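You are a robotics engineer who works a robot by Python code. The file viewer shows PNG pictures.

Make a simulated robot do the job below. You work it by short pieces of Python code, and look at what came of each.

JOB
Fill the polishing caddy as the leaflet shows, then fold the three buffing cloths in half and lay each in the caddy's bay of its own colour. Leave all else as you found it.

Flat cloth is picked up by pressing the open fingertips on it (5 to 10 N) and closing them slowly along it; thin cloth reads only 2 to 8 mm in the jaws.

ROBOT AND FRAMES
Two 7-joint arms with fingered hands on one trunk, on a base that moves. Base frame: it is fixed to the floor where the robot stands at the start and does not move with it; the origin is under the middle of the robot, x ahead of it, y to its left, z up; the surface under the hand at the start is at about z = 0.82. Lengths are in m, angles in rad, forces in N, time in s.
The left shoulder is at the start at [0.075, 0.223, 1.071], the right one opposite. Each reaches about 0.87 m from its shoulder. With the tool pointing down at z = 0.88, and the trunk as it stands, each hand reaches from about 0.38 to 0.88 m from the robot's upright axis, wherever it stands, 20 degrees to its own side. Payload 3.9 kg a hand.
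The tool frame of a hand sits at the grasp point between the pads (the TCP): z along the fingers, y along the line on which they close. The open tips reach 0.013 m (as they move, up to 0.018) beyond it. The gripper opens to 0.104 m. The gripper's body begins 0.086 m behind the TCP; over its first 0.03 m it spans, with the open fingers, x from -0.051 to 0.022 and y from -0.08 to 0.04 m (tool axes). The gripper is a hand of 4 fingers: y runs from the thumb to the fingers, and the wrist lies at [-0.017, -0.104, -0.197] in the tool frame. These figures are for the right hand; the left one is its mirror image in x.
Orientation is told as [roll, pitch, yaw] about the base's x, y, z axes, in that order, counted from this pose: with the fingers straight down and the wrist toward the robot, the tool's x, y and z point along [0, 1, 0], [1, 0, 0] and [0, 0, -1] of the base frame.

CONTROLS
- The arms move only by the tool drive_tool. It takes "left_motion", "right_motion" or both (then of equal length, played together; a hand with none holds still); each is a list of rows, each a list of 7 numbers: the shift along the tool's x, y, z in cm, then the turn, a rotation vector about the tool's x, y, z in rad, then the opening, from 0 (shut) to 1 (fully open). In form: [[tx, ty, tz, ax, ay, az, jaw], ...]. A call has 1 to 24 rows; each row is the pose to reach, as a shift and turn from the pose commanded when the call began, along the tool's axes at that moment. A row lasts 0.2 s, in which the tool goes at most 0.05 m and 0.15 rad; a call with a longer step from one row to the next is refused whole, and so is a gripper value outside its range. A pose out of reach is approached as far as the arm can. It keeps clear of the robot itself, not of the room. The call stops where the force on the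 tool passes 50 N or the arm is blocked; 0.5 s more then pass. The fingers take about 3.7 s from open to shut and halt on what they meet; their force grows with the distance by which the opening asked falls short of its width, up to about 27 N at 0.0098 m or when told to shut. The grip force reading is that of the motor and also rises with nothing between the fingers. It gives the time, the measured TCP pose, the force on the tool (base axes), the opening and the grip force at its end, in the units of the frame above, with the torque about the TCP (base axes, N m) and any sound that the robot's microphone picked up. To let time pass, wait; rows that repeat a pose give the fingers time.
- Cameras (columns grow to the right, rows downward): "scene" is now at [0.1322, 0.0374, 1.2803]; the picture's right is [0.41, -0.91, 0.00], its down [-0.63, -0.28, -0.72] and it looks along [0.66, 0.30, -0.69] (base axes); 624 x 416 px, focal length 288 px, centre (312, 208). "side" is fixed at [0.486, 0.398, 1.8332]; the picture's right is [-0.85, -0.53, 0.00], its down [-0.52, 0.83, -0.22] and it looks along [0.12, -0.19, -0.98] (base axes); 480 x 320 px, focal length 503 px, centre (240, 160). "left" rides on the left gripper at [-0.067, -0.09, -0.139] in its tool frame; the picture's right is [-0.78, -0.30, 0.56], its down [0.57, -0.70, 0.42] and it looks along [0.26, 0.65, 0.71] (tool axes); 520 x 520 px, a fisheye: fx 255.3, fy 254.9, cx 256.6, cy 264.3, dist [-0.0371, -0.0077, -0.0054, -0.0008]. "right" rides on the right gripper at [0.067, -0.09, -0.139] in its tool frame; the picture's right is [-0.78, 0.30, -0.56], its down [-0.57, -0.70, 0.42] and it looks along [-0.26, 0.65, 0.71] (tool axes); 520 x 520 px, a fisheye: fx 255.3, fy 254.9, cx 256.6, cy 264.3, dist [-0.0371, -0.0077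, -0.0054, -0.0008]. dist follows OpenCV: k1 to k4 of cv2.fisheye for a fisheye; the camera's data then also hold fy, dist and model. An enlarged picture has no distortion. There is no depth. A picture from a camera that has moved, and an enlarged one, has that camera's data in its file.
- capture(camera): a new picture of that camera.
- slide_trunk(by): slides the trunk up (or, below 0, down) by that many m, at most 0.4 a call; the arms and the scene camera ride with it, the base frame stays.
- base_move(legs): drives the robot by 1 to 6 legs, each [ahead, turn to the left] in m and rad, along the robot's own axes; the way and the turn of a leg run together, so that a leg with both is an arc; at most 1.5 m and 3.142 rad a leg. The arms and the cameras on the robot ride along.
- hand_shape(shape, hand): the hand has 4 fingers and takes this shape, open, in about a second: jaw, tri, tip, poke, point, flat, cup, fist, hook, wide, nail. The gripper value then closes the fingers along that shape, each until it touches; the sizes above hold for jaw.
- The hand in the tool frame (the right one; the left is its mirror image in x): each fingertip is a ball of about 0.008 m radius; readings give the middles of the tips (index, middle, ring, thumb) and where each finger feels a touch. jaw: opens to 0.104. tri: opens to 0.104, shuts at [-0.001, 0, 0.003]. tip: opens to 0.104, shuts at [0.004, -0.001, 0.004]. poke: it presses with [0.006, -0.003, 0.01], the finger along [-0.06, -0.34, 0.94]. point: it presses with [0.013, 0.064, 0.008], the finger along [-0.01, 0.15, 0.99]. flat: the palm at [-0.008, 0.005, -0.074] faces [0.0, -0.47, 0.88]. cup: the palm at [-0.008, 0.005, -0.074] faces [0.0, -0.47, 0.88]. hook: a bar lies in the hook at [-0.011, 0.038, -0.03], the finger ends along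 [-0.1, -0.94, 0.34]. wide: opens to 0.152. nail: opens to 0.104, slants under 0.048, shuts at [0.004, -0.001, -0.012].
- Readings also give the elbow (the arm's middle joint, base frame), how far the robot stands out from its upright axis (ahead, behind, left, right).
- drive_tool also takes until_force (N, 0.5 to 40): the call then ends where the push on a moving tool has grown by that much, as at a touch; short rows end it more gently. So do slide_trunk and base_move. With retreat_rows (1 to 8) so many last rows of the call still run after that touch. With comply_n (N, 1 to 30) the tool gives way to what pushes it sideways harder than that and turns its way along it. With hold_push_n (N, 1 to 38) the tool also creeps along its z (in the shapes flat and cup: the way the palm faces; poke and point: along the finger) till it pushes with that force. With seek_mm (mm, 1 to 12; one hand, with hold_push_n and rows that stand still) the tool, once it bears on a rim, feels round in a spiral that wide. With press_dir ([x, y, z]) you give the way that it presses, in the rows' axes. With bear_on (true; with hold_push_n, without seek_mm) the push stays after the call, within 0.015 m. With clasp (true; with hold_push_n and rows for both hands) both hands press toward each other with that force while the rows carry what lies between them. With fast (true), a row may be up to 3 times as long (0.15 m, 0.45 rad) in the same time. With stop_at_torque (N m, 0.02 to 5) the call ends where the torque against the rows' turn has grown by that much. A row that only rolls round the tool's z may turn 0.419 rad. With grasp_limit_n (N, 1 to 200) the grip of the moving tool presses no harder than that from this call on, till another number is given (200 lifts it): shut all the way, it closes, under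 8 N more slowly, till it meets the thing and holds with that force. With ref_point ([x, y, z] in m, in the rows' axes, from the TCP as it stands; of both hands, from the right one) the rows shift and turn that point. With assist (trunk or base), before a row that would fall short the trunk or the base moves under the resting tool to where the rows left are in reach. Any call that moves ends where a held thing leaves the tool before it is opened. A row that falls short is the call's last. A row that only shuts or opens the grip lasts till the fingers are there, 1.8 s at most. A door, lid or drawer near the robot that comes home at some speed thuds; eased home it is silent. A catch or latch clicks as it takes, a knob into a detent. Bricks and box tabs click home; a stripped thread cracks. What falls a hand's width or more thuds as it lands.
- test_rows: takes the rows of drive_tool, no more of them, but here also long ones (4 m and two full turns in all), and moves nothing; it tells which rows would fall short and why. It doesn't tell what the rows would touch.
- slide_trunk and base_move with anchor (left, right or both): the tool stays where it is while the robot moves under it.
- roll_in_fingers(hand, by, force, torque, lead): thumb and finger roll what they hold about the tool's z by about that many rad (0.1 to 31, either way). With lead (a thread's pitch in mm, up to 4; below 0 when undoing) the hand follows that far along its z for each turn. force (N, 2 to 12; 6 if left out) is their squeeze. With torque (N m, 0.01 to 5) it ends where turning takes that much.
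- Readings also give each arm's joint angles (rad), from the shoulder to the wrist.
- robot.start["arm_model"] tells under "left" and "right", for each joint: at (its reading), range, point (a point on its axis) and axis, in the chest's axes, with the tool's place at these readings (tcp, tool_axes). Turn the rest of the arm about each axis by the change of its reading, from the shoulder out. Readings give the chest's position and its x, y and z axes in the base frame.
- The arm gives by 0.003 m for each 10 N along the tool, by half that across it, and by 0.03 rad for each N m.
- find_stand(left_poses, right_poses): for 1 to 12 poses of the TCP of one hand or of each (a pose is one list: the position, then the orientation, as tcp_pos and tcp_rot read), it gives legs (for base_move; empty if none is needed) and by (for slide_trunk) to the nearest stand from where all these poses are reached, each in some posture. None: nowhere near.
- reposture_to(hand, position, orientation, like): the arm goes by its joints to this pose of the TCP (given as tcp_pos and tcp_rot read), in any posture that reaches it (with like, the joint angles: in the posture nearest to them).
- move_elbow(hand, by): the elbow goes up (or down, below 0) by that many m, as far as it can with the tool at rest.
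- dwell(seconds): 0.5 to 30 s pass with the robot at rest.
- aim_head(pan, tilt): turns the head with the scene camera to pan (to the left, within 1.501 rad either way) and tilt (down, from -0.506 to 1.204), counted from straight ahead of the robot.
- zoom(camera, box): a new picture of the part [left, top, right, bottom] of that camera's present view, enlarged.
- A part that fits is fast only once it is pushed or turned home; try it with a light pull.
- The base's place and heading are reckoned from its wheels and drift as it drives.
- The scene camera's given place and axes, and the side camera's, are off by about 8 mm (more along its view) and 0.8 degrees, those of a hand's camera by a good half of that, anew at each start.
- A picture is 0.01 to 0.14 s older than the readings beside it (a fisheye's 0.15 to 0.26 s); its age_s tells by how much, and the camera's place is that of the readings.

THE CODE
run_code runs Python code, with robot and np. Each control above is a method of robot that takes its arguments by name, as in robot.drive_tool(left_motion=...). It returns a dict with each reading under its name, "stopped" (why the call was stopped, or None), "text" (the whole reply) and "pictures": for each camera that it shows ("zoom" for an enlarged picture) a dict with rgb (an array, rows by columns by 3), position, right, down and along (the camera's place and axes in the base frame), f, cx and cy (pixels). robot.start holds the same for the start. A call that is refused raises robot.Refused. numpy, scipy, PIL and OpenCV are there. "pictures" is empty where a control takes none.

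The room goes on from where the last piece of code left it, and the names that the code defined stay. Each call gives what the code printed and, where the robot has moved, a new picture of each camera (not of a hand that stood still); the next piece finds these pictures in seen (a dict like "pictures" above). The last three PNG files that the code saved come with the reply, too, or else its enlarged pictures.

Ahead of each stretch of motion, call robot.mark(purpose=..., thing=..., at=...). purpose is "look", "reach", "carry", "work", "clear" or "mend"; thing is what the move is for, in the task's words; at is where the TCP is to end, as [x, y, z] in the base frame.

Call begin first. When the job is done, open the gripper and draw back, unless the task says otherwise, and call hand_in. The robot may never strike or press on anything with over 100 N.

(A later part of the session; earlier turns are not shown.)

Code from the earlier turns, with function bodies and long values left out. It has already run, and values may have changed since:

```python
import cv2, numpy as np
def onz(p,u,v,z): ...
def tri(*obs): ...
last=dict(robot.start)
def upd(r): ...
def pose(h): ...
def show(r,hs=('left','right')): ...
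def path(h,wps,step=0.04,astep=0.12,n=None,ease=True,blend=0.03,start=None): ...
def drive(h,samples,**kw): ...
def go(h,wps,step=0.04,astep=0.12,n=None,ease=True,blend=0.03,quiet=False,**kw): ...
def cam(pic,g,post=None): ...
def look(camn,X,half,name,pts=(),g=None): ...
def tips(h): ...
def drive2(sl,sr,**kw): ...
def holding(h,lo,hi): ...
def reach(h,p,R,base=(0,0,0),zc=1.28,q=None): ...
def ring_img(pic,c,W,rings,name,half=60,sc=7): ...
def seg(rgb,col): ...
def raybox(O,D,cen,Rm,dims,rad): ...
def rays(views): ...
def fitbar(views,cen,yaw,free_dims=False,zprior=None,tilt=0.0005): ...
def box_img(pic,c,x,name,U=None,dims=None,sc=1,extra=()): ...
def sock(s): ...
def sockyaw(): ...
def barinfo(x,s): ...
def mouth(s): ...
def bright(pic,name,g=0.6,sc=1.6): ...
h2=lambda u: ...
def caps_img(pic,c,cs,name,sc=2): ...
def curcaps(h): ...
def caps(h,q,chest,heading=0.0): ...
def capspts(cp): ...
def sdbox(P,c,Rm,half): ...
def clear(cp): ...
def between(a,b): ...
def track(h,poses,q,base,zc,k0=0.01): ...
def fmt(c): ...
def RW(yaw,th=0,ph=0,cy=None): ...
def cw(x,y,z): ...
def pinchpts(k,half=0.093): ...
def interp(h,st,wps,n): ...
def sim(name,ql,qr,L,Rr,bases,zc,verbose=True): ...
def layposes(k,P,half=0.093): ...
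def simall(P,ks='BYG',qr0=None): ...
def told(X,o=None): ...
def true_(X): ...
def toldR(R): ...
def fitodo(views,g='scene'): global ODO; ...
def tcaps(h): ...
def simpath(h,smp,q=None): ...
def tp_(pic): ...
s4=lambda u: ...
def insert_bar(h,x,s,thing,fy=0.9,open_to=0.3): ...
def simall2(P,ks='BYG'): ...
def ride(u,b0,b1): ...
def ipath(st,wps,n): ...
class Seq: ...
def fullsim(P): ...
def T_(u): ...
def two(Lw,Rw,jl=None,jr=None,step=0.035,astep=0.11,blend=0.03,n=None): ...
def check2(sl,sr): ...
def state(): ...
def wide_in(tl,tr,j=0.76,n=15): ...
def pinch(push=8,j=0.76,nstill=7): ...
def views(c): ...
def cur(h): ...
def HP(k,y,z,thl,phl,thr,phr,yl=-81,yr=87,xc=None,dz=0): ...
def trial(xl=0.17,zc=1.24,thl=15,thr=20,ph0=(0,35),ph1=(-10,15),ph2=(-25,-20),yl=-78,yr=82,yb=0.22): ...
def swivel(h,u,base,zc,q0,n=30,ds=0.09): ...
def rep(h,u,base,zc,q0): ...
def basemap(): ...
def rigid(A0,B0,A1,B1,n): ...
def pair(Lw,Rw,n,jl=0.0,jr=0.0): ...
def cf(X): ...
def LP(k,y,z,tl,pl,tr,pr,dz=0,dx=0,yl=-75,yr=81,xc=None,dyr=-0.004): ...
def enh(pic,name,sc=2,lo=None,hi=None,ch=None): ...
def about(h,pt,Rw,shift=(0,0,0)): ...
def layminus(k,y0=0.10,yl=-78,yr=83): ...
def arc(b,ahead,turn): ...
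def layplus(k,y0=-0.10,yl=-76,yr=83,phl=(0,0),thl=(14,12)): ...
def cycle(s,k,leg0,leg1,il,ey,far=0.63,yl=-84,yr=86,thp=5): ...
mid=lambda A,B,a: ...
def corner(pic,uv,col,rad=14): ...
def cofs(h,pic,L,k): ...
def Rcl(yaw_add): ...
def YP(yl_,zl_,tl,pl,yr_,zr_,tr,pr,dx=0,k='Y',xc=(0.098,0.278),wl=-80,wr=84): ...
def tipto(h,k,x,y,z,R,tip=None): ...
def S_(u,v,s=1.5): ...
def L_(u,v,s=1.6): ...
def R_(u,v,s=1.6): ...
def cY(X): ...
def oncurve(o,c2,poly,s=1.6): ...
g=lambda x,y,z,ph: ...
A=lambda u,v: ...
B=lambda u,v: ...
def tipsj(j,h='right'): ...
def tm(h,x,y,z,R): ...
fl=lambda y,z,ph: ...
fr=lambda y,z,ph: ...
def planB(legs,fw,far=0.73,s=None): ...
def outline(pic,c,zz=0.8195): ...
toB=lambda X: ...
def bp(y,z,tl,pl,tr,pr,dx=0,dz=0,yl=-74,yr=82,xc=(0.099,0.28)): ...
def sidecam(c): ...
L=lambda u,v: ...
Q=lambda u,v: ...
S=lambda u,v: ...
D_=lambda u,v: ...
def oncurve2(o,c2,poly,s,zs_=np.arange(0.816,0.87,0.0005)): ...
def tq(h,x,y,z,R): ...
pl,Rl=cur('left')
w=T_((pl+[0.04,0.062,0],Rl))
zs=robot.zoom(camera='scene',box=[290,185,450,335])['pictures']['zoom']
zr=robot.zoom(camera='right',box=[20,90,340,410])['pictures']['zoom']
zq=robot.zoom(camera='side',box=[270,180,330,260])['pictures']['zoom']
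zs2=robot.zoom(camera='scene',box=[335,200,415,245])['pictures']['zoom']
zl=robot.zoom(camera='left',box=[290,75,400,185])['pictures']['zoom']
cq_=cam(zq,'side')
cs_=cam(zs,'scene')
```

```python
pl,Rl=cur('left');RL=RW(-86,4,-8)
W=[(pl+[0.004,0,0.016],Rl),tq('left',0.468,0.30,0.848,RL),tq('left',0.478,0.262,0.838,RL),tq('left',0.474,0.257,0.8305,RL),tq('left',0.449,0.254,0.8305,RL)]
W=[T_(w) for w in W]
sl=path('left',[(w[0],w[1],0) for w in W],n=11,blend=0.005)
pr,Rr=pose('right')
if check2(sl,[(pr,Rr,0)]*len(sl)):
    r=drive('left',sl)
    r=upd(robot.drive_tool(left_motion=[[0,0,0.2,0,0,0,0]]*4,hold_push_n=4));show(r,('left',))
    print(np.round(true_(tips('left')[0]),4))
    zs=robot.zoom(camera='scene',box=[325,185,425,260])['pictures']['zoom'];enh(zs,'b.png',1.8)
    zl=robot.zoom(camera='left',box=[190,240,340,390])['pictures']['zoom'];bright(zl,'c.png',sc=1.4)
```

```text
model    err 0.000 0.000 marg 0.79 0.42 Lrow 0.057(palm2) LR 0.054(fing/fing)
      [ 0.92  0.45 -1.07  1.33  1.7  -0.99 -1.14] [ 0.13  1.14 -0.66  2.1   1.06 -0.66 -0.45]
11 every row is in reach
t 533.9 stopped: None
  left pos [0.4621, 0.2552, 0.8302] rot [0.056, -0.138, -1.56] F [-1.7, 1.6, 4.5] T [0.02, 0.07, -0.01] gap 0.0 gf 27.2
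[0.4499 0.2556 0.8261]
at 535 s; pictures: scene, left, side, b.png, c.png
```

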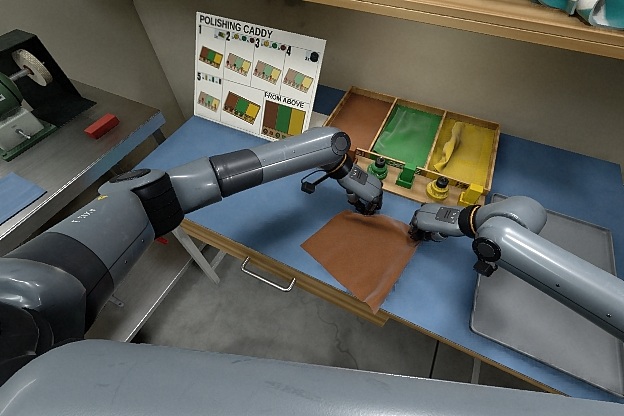

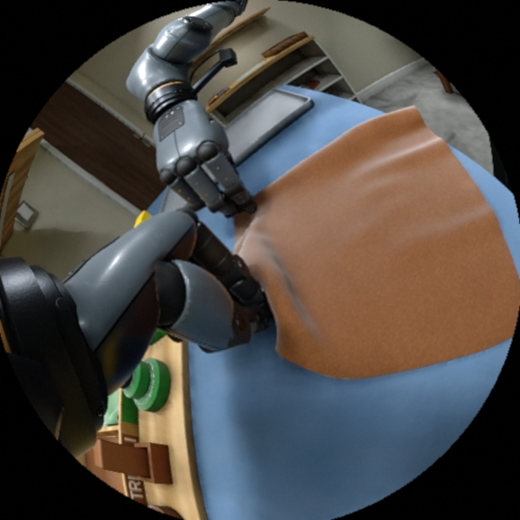

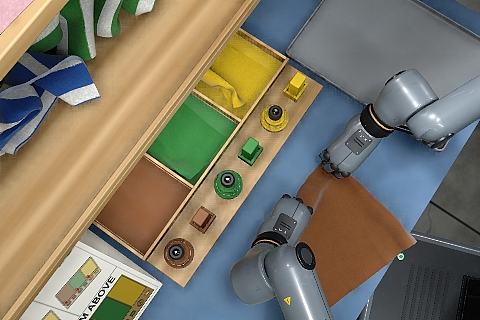

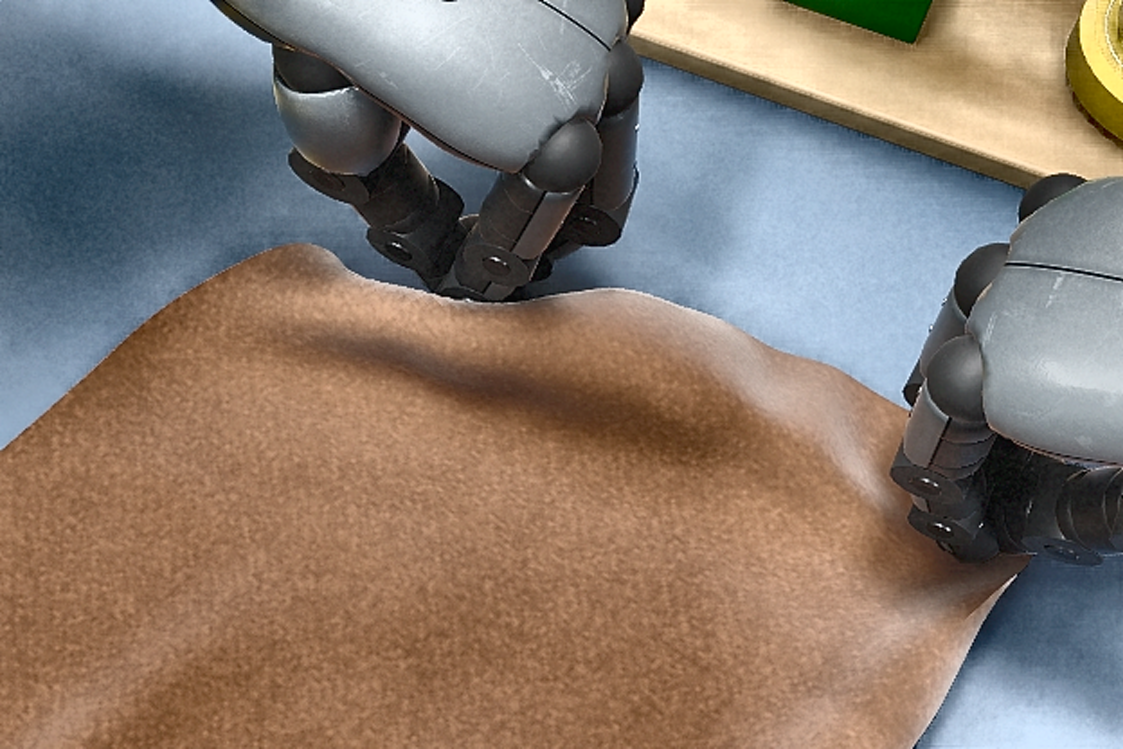

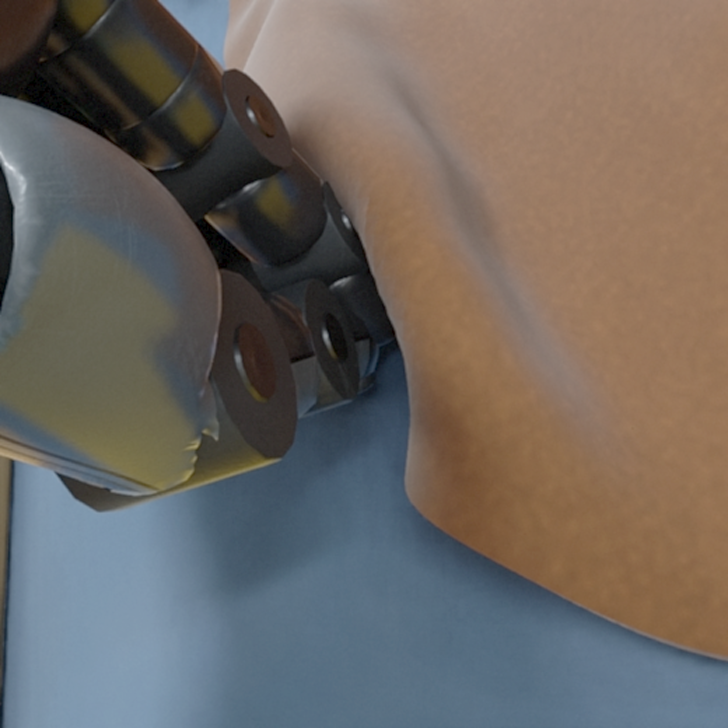

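```python
pl,Rl=cur('left');pr,Rr=cur('right')
Lw=[(pl+[0.008,0.002,0.012],Rl),(pl+[0.012,0.02,0.05],Rl),(np.array([0.47,0.36,0.915]),RW(-86,6,-8))]
Rw=[(pr+[0,0,0.014],Rr),(pr+[0.003,-0.01,0.045],Rr),(np.array([0.46,0.07,0.90]),RW(80,8,4))]
sl,sr=pair(Lw,Rw,7,0,0)
if check2(sl,sr): r=drive2(sl,sr)
zq=robot.zoom(camera='side',box=[260,140,440,320])['pictures']['zoom'];enh(zq,'a.png',2.4)
zs=robot.zoom(camera='scene',box=[290,190,440,325])['pictures']['zoom'];enh(zs,'b.png',1.9)
zl=look('left',told([0.43,0.22,0.83]),90,'c.png');enh(zl,'c.png',1.8)
```

```text
model    err 0.000 0.000 marg 0.86 0.32 LR 0.057(fing/fing)
      [ 0.96  0.68 -0.94  1.42  1.84 -1.15 -1.21] [ 0.07  1.37 -0.45  2.17  1.39 -0.66 -0.49]
7 every row is in reach
t 538.5 stopped: None
  left pos [0.4782, 0.3563, 0.9132] rot [0.096, -0.145, -1.562] F [-0.1, 0.3, -0.2] T [0.0, -0.01, 0.01] gap 0.0 gf 3.3
  right pos [0.463, 0.0655, 0.8996] rot [-0.129, -0.091, 1.337] F [0.5, 0.3, 0.4] T [-0.07, 0.06, 0.03] gap 0.0 gf 3.0
at 538 s; pictures: scene, right, left, side, a.png, b.png, c.png
```

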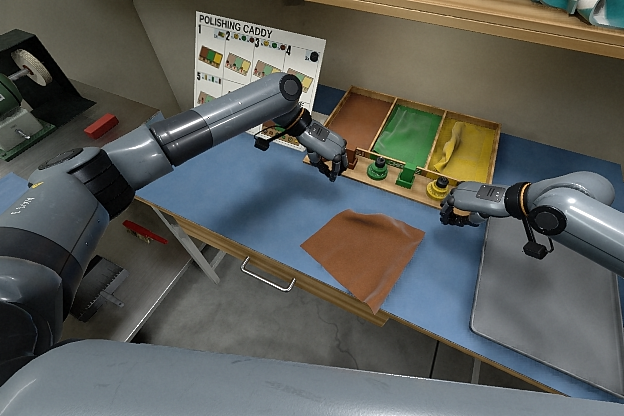

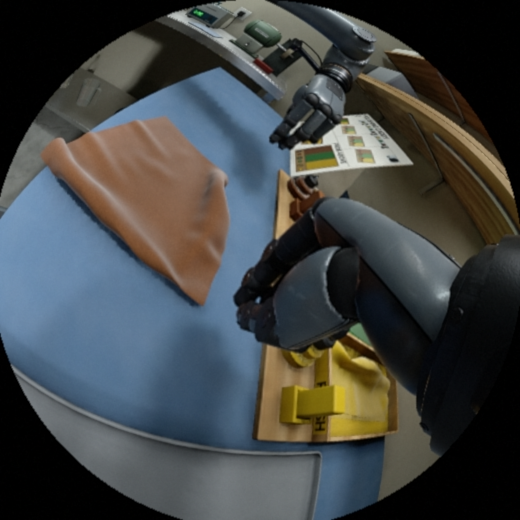

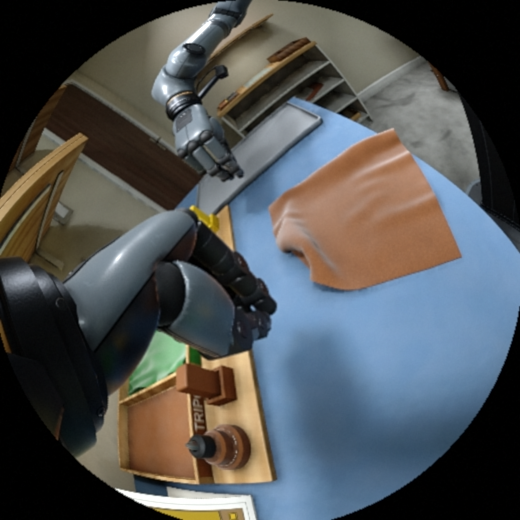

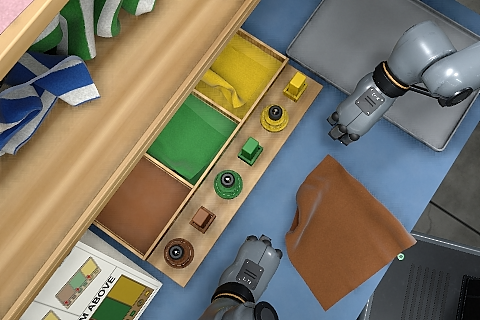

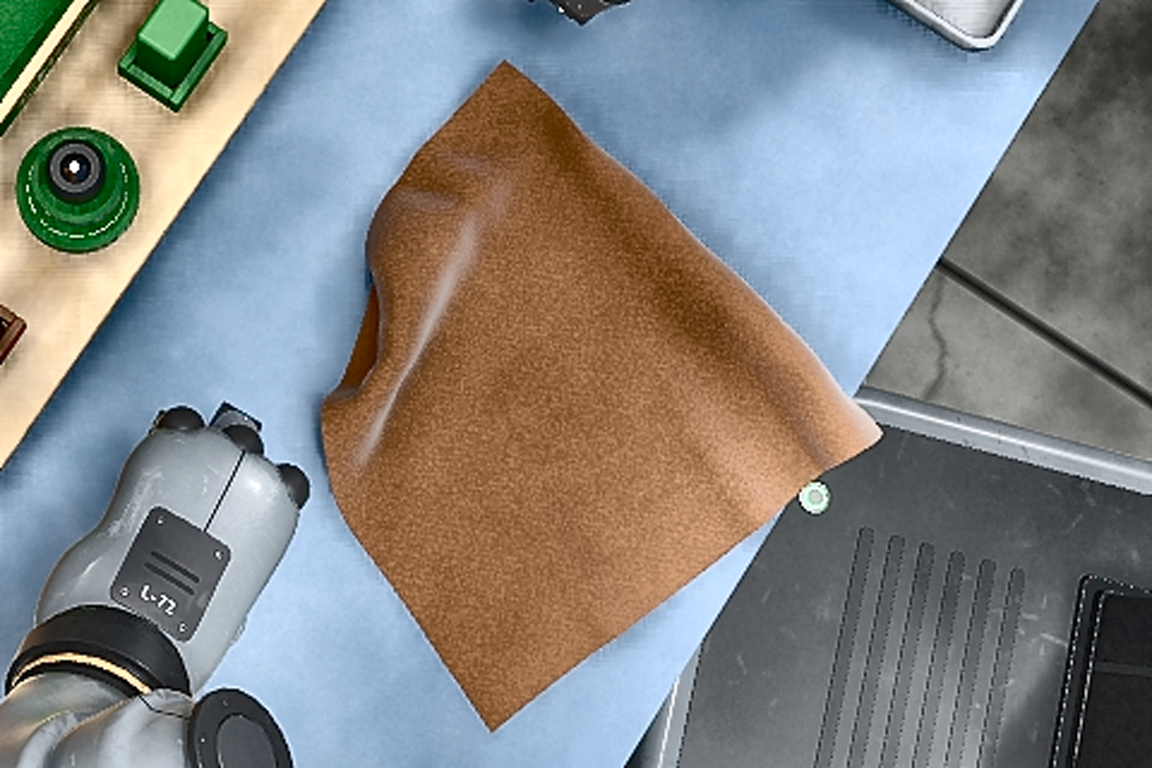

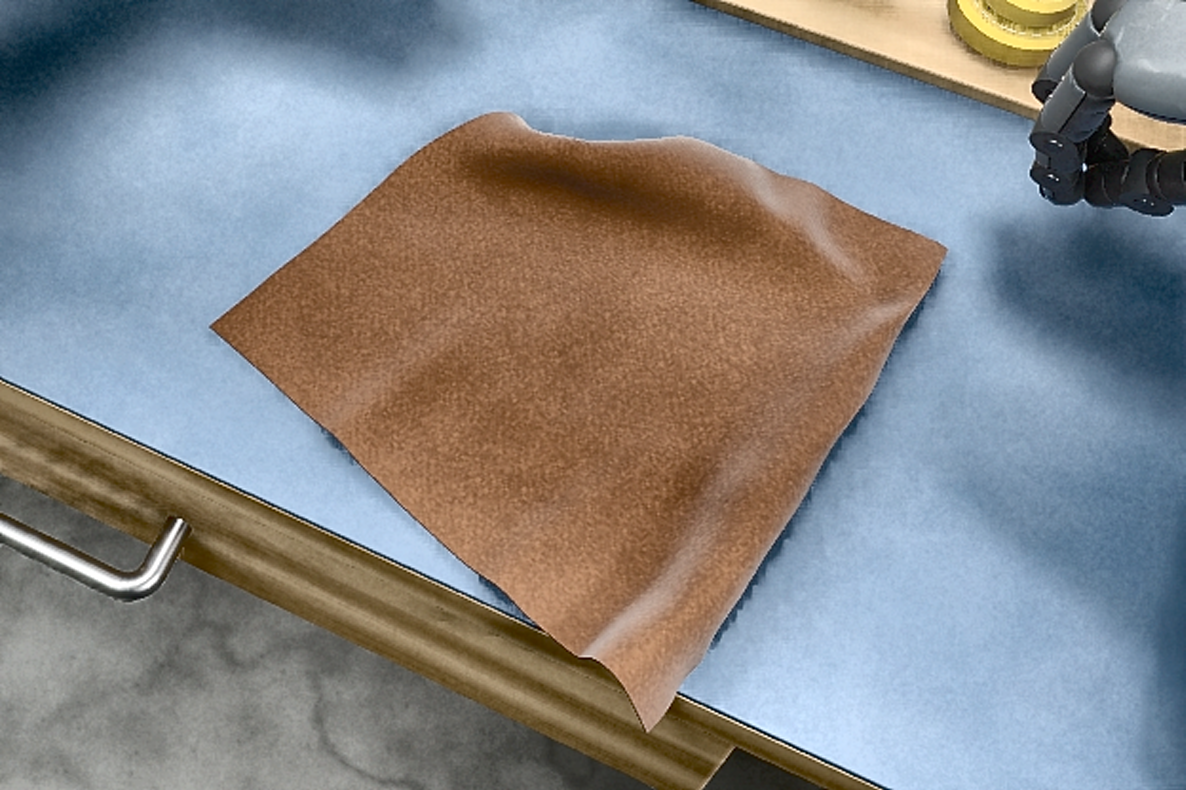

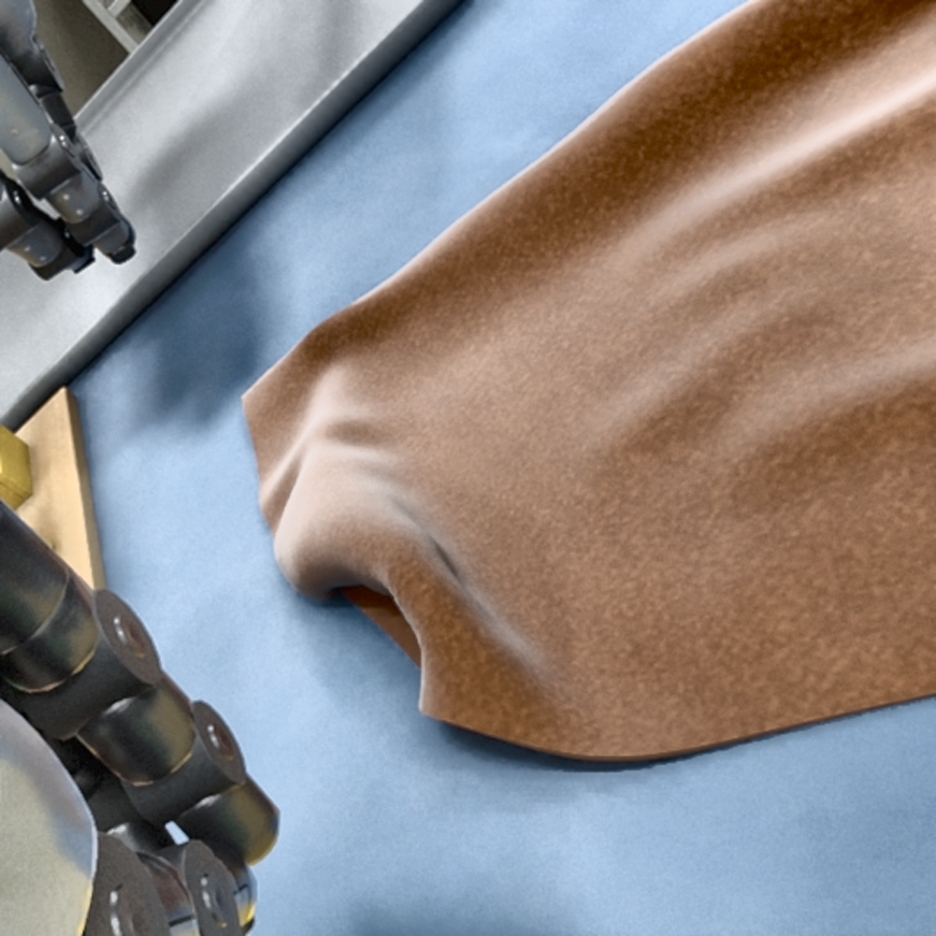

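```python
cq_=cam(zq,'side');cl_=cam(zl,'left');cs_=cam(zs,'scene')
for nm,uv,z_ in [('hem',(341,385),.82),('hem',(357,340),.82),('hem',(373,288),.82),('fold',(365,375),.835),('fold',(380,310),.838),('E',(366,245),.838),('kink',(322,405),.832),('D',(492,731),.82),('G',(505,60),.822),('B',(883,431),.82),('re',(620,170),.825),('re',(750,285),.825)]:
    print(nm,np.round(onz(cq_,uv[0]/2.4,uv[1]/2.4,z_),4))
for uv in [(343,595),(380,630),(418,665)]: print('hem left',np.round(true_(onz(cl_,uv[0]/1.8,uv[1]/1.8,0.82)),4))
for nm,a,b in [('kink',(422,710),(505,112)),('G',(243,398),(948,249))]:
    X,res=tri((cl_,a[0]/1.8,a[1]/1.8),(cs_,b[0]/1.9,b[1]/1.9));print(nm,np.round(true_(X),4),res)
zr=robot.zoom(camera='right',box=[30,100,250,320])['pictures']['zoom'];enh(zr,'a.png',2)
```

```text
hem [0.4508 0.2767 0.82  ]
hem [0.4552 0.2547 0.82  ]
hem [0.4613 0.2297 0.82  ]
fold [0.4444 0.2687 0.835 ]
fold [0.4539 0.2397 0.838 ]
E [0.4748 0.2172 0.838 ]
kink [0.454  0.2906 0.832 ]
D [0.3138 0.3736 0.82  ]
G [0.4637 0.1017 0.822 ]
B [0.227  0.1615 0.82  ]
re [0.3909 0.1201 0.825 ]
re [0.3126 0.1357 0.825 ]
hem left [0.4613 0.2215 0.82  ]
hem left [0.4554 0.2438 0.82  ]
hem left [0.4499 0.264  0.82  ]
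kink [0.4479 0.2952 0.839 ] [0.0007 0.0007]
G [0.4621 0.1039 0.8277] [0. 0.]
at 538 s; pictures: a.png
```

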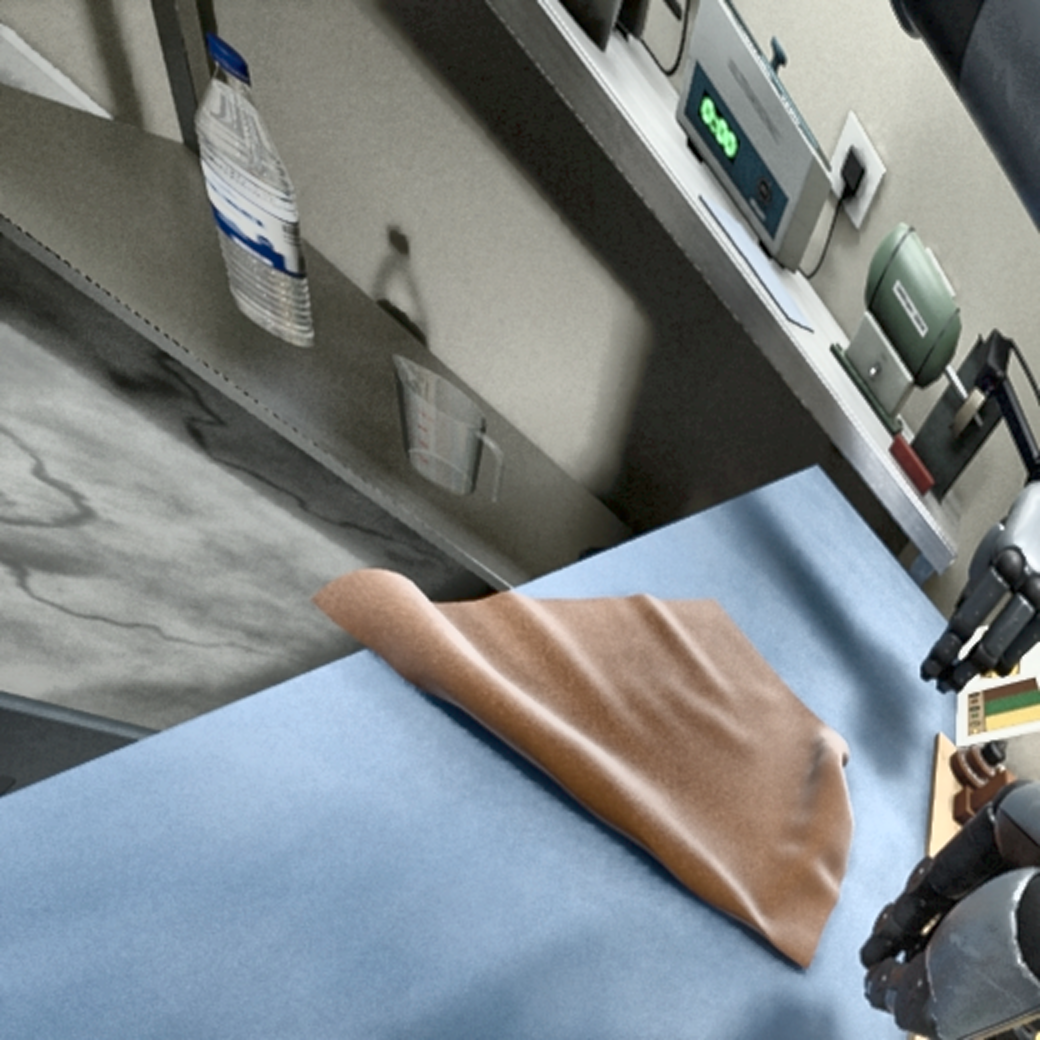

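```python
RL=RW(-86,3,-8)
W=[tq('left',0.482,0.275,0.862,RL),tq('left',0.479,0.25,0.838,RL),tq('left',0.47,0.246,0.8315,RL),tq('left',0.446,0.243,0.831,RL)]
W=[T_(w) for w in W]
sl=path('left',[(w[0],w[1],0) for w in W],n=10,blend=0.005)
pr,Rr=pose('right')
if check2(sl,[(pr,Rr,0)]*len(sl)):
    r=drive('left',sl)
    r=upd(robot.drive_tool(left_motion=[[0,0,0.28,0,0,0,0]]*4,hold_push_n=4.5));show(r,('left',))
    print(np.round(true_(tips('left')[0]),4))
    pl,Rl=cur('left');w=T_((pl+[0.05,0.057,0],Rl))
    r=go('left',[(w[0],w[1],0)],n=9,hold_push_n=4.5)
    zs=robot.zoom(camera='scene',box=[290,175,440,325])['pictures']['zoom'];enh(zs,'b.png',1.9)
    zr=robot.zoom(camera='right',box=[30,100,280,330])['pictures']['zoom'];enh(zr,'a.png',1.8)
```

```text
model    err 0.000 0.000 marg 0.76 0.34 Lrow 0.054(palm2)
      [ 0.93  0.44 -1.08  1.34  1.69 -0.99 -1.11] [ 0.07  1.36 -0.45  2.17  1.39 -0.66 -0.49]
10 every row is in reach
t 542.1 stopped: None
  left pos [0.4587, 0.2398, 0.8301] rot [0.045, -0.145, -1.564] F [0.8, 1.3, 4.8] T [0.02, 0.02, 0.02] gap 0.0 gf 26.8
[0.4462 0.24   0.8263]
t 544.3 stopped: None
  left pos [0.5077, 0.2927, 0.8299] rot [0.042, -0.15, -1.567] F [-2.7, -3.1, 6.3] T [-0.01, 0.06, 0.03] gap 0.0 gf 26.8
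at 545 s; pictures: scene, left, side, b.png, a.png
```

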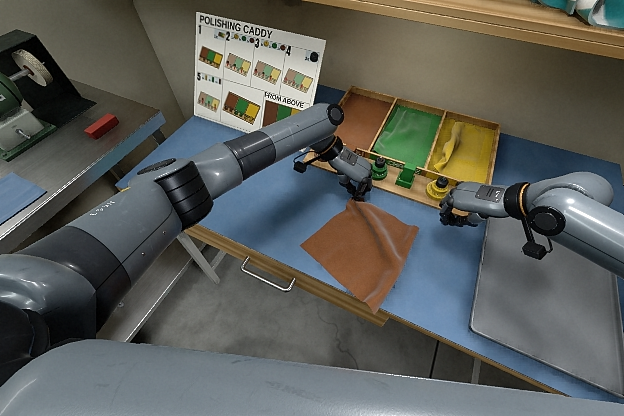

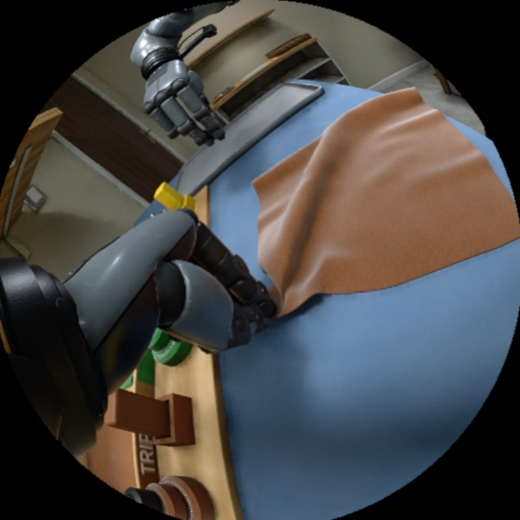

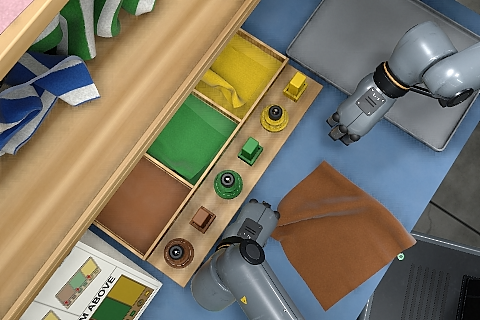

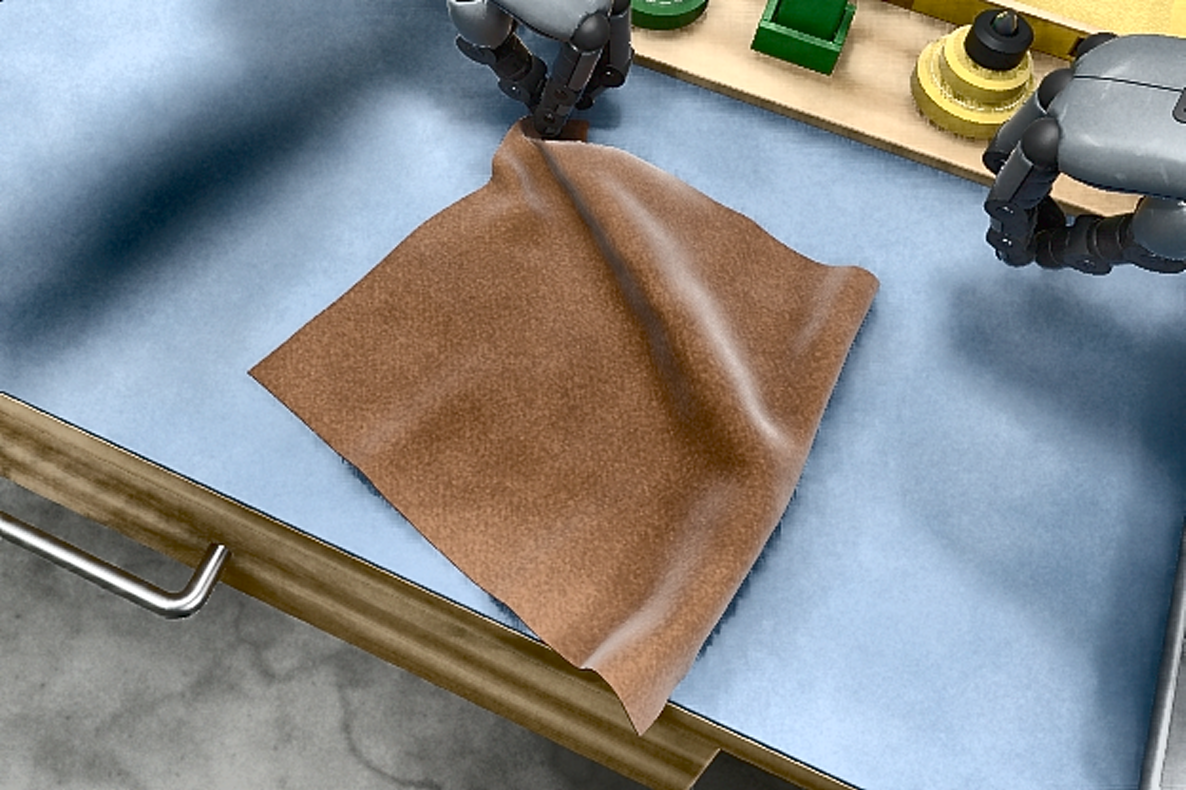

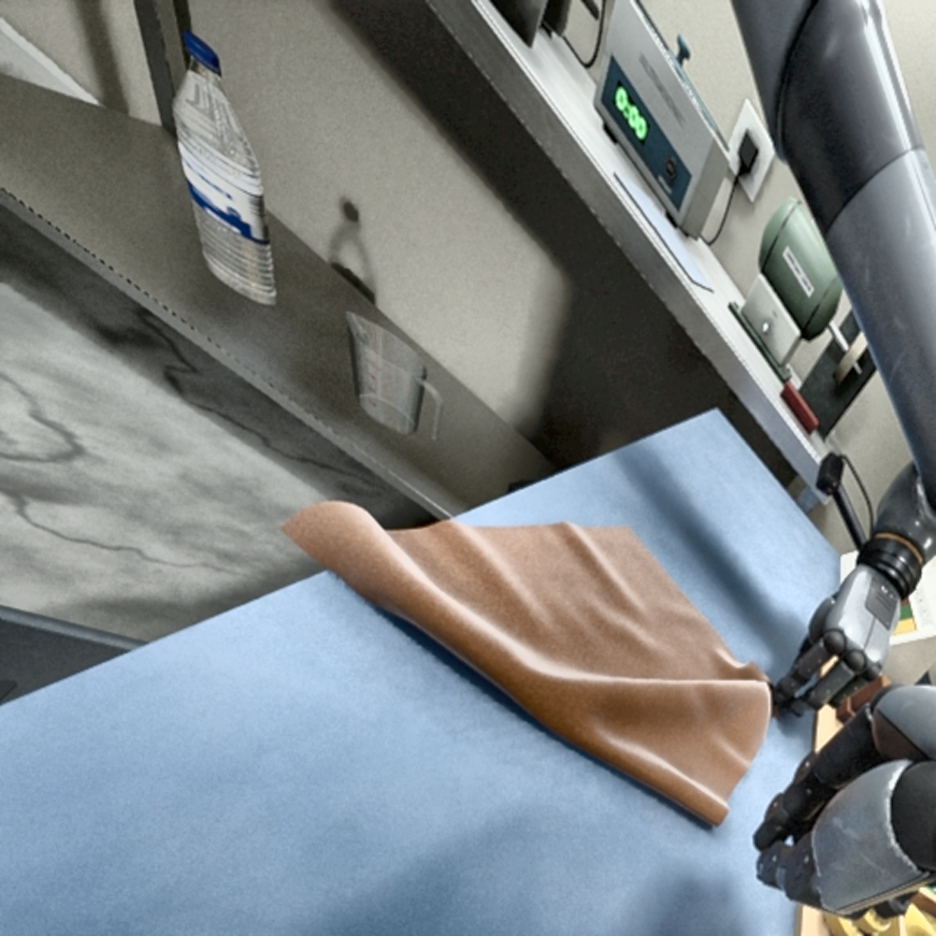

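```python
pl,Rl=cur('left');print(np.round(true_(tips('left')[0]),4))
w=T_((pl+[0.014,0.10,0],RW(-86,6,-8)))
sl=path('left',[(w[0],w[1],0)],n=11);pr,Rr=pose('right')
if check2(sl,[(pr,Rr,0)]*len(sl)):
    r=drive('left',sl,hold_push_n=4.5);show(r,('left',));print(np.round(true_(tips('left')[0]),4))
    zs=robot.zoom(camera='scene',box=[280,165,440,325])['pictures']['zoom'];enh(zs,'b.png',1.9)
    zr=robot.zoom(camera='right',box=[50,100,270,300])['pictures']['zoom'];enh(zr,'a.png',1.8)
```

```text
[0.4954 0.2929 0.8263]
model    err 0.000 0.000 marg 0.69 0.34 Lrow 0.032(palm2)
      [ 1.03  0.37 -0.87  0.73  1.82 -1.26 -1.62] [ 0.07  1.36 -0.45  2.17  1.38 -0.66 -0.49]
11 every row is in reach
t 549.9 stopped: None
  left pos [0.5252, 0.3914, 0.8299] rot [0.094, -0.147, -1.565] F [-0.9, -4.6, 8.6] T [-0.06, 0.05, 0.07] gap 0.0 gf 27.4
[0.5109 0.3918 0.8249]
at 551 s; pictures: scene, left, side, b.png, a.png
```

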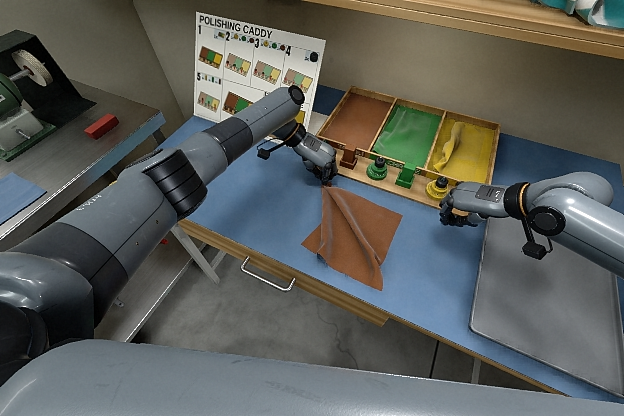

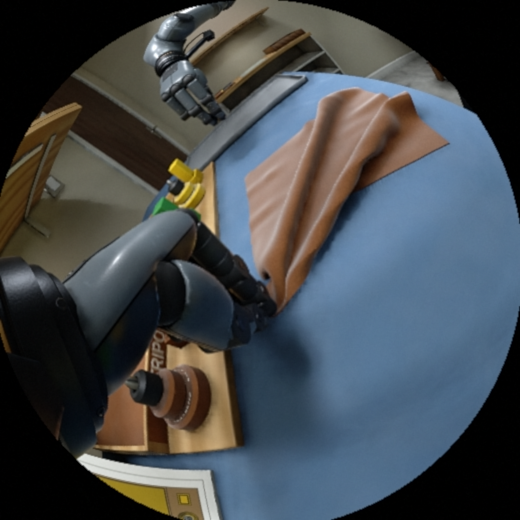

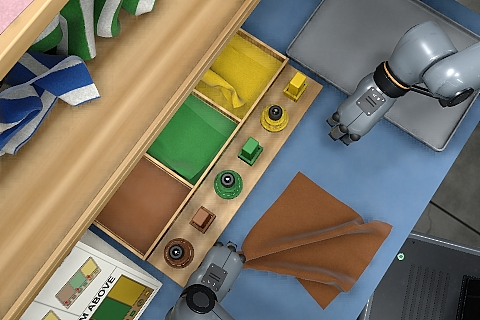

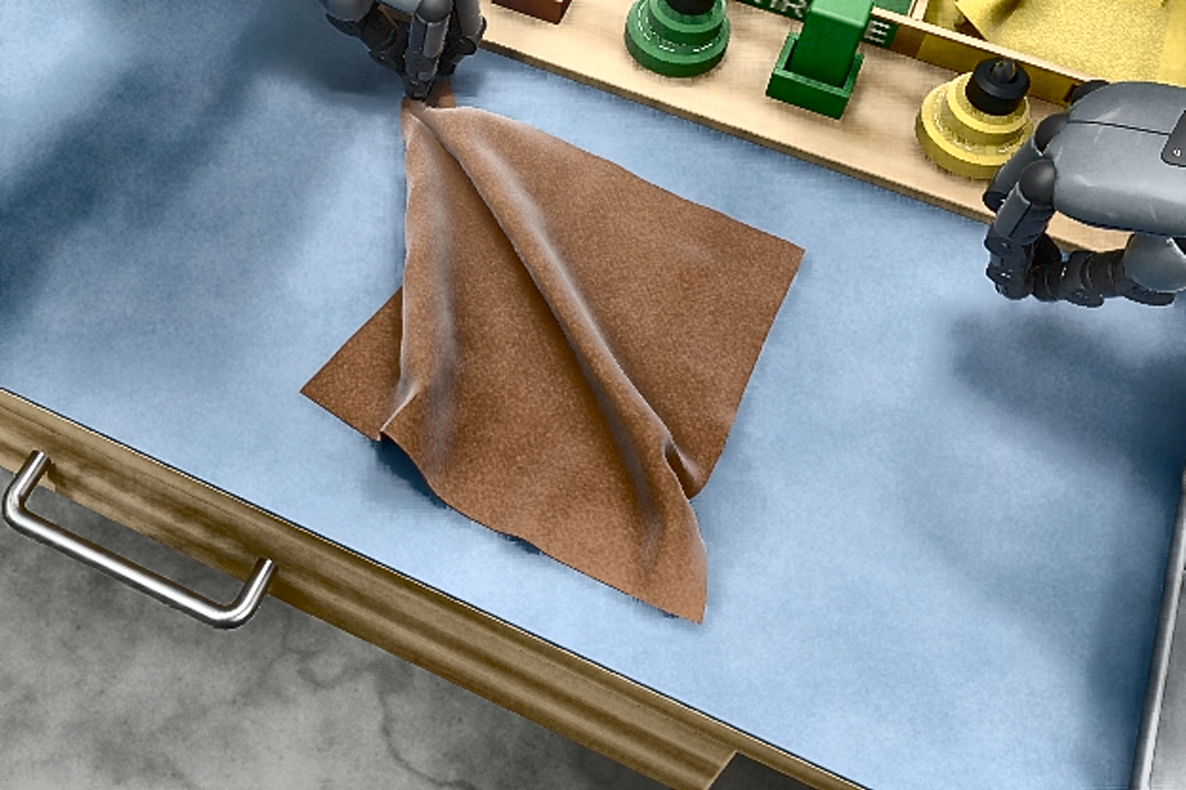

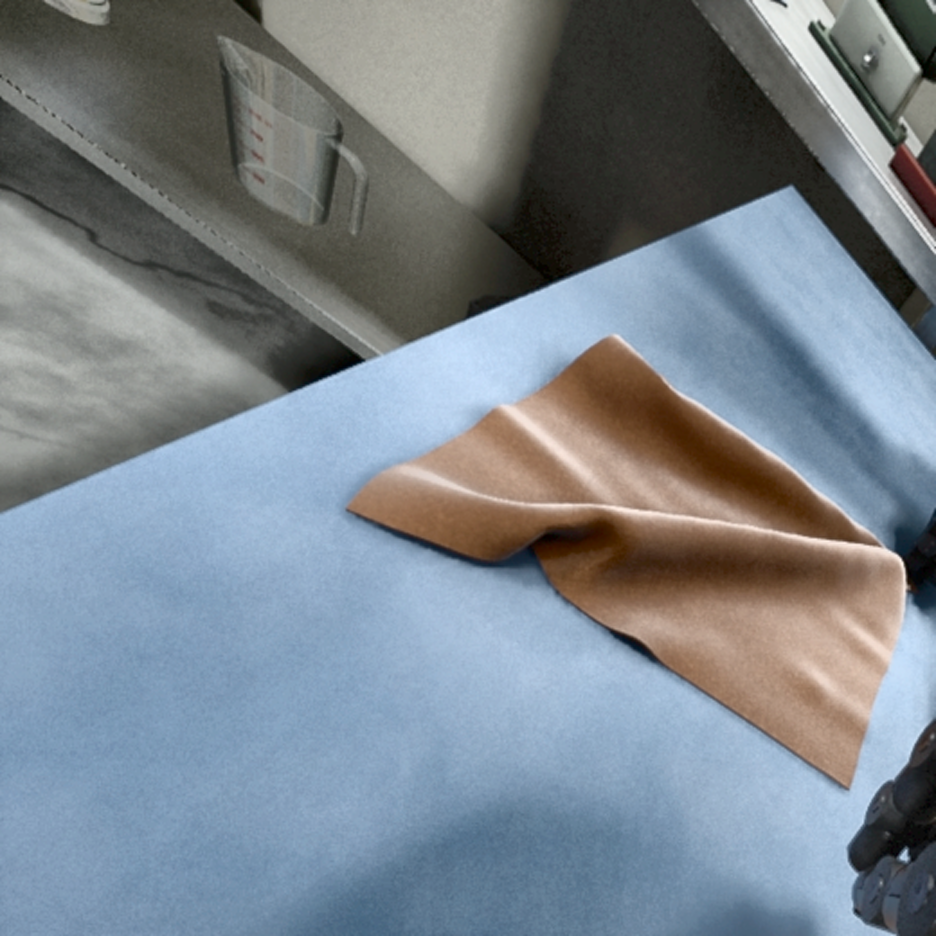

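```python
cs_=cam(zs,'scene');zq=robot.zoom(camera='side',box=[220,150,420,320])['pictures']['zoom'];cq_=cam(zq,'side');enh(zq,'a.png',2.4)
for nm,uv in dict(NL=(301,391),NR=(702,623),FR=(804,250),FL=(449,84)).items():
    print(nm,np.round(true_(onz(cs_,uv[0]/1.9,uv[1]/1.9,0.82)),4))
```

```text
NL [0.315  0.3721 0.82  ]
NR [0.281  0.1596 0.82  ]
FR [0.4947 0.1656 0.82  ]
FL [0.527  0.3779 0.82  ]
at 553 s; pictures: a.png
```

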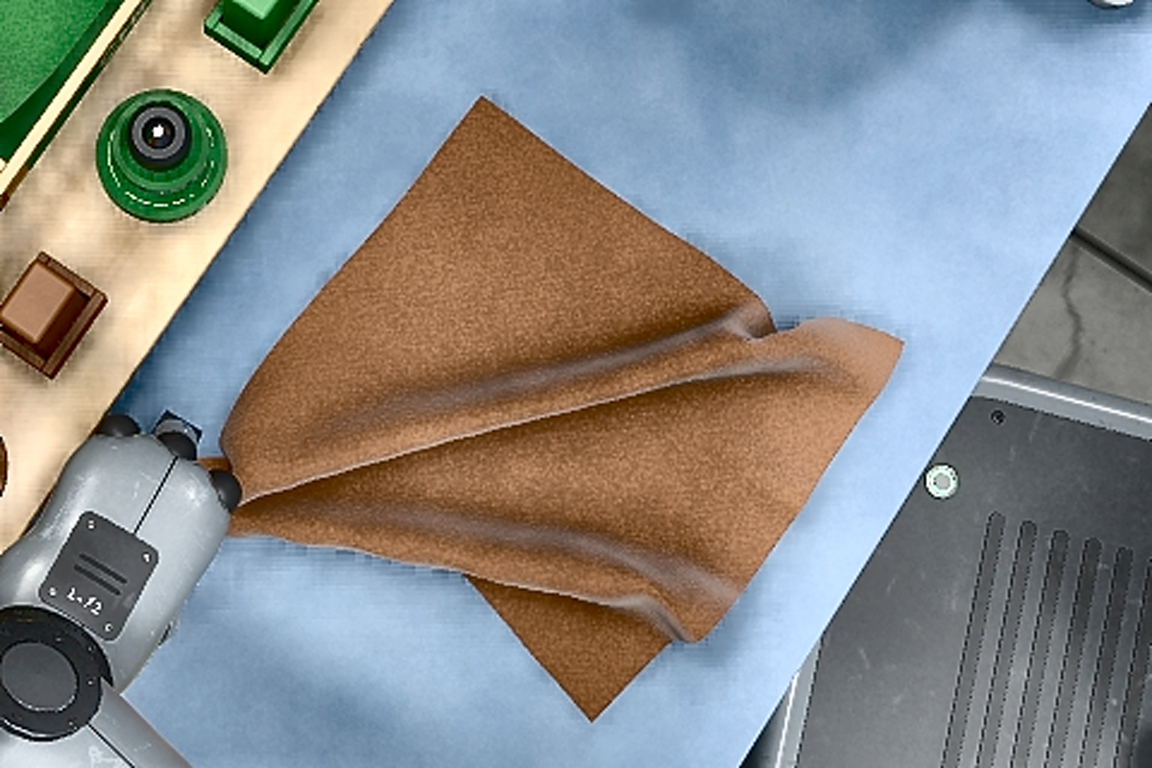

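```python
RRr=RW(84,8,2)
W=[tq('right',0.478,0.16,0.865,RRr),tq('right',0.482,0.178,0.84,RRr),tq('right',0.482,0.178,0.8275,RRr)]
W=[T_(w) for w in W]
r=go('right',[(w[0],w[1],0) for w in W],n=7,blend=0.008)
r=upd(robot.drive_tool(right_motion=[[0,0,0.1,0,0,0,0]]*4,hold_push_n=4));show(r,('right',))
pr,Rr=cur('right');w=T_((pr+[0.031,-0.024,0],Rr))
r=go('right',[(w[0],w[1],0)],n=7,hold_push_n=4);print(last['left_force'])
zs=robot.zoom(camera='scene',box=[280,165,440,325])['pictures']['zoom'];enh(zs,'b.png',1.9)
zq=robot.zoom(camera='side',box=[220,150,420,320])['pictures']['zoom'];enh(zq,'a.png',2.2)
```

```text
t 557.0 stopped: None
  right pos [0.493, 0.1698, 0.8322] rot [-0.133, -0.052, 1.401] F [0.2, 0.2, 0.9] T [-0.09, 0.02, 0.01] gap 0.0 gf 3.1
t 558.2 stopped: None
  right pos [0.4933, 0.17, 0.8297] rot [-0.133, -0.054, 1.401] F [-0.1, 0.0, 3.2] T [-0.01, 0.04, 0.02] gap 0.0 gf 26.8
t 560.0 stopped: None
  right pos [0.5238, 0.1461, 0.8296] rot [-0.133, -0.053, 1.401] F [-0.5, 2.1, 1.5] T [-0.07, 0.04, 0.0] gap 0.0 gf 27.2
[-0.4, -4.4, 8.7]
at 561 s; pictures: scene, right, side, b.png, a.png
```

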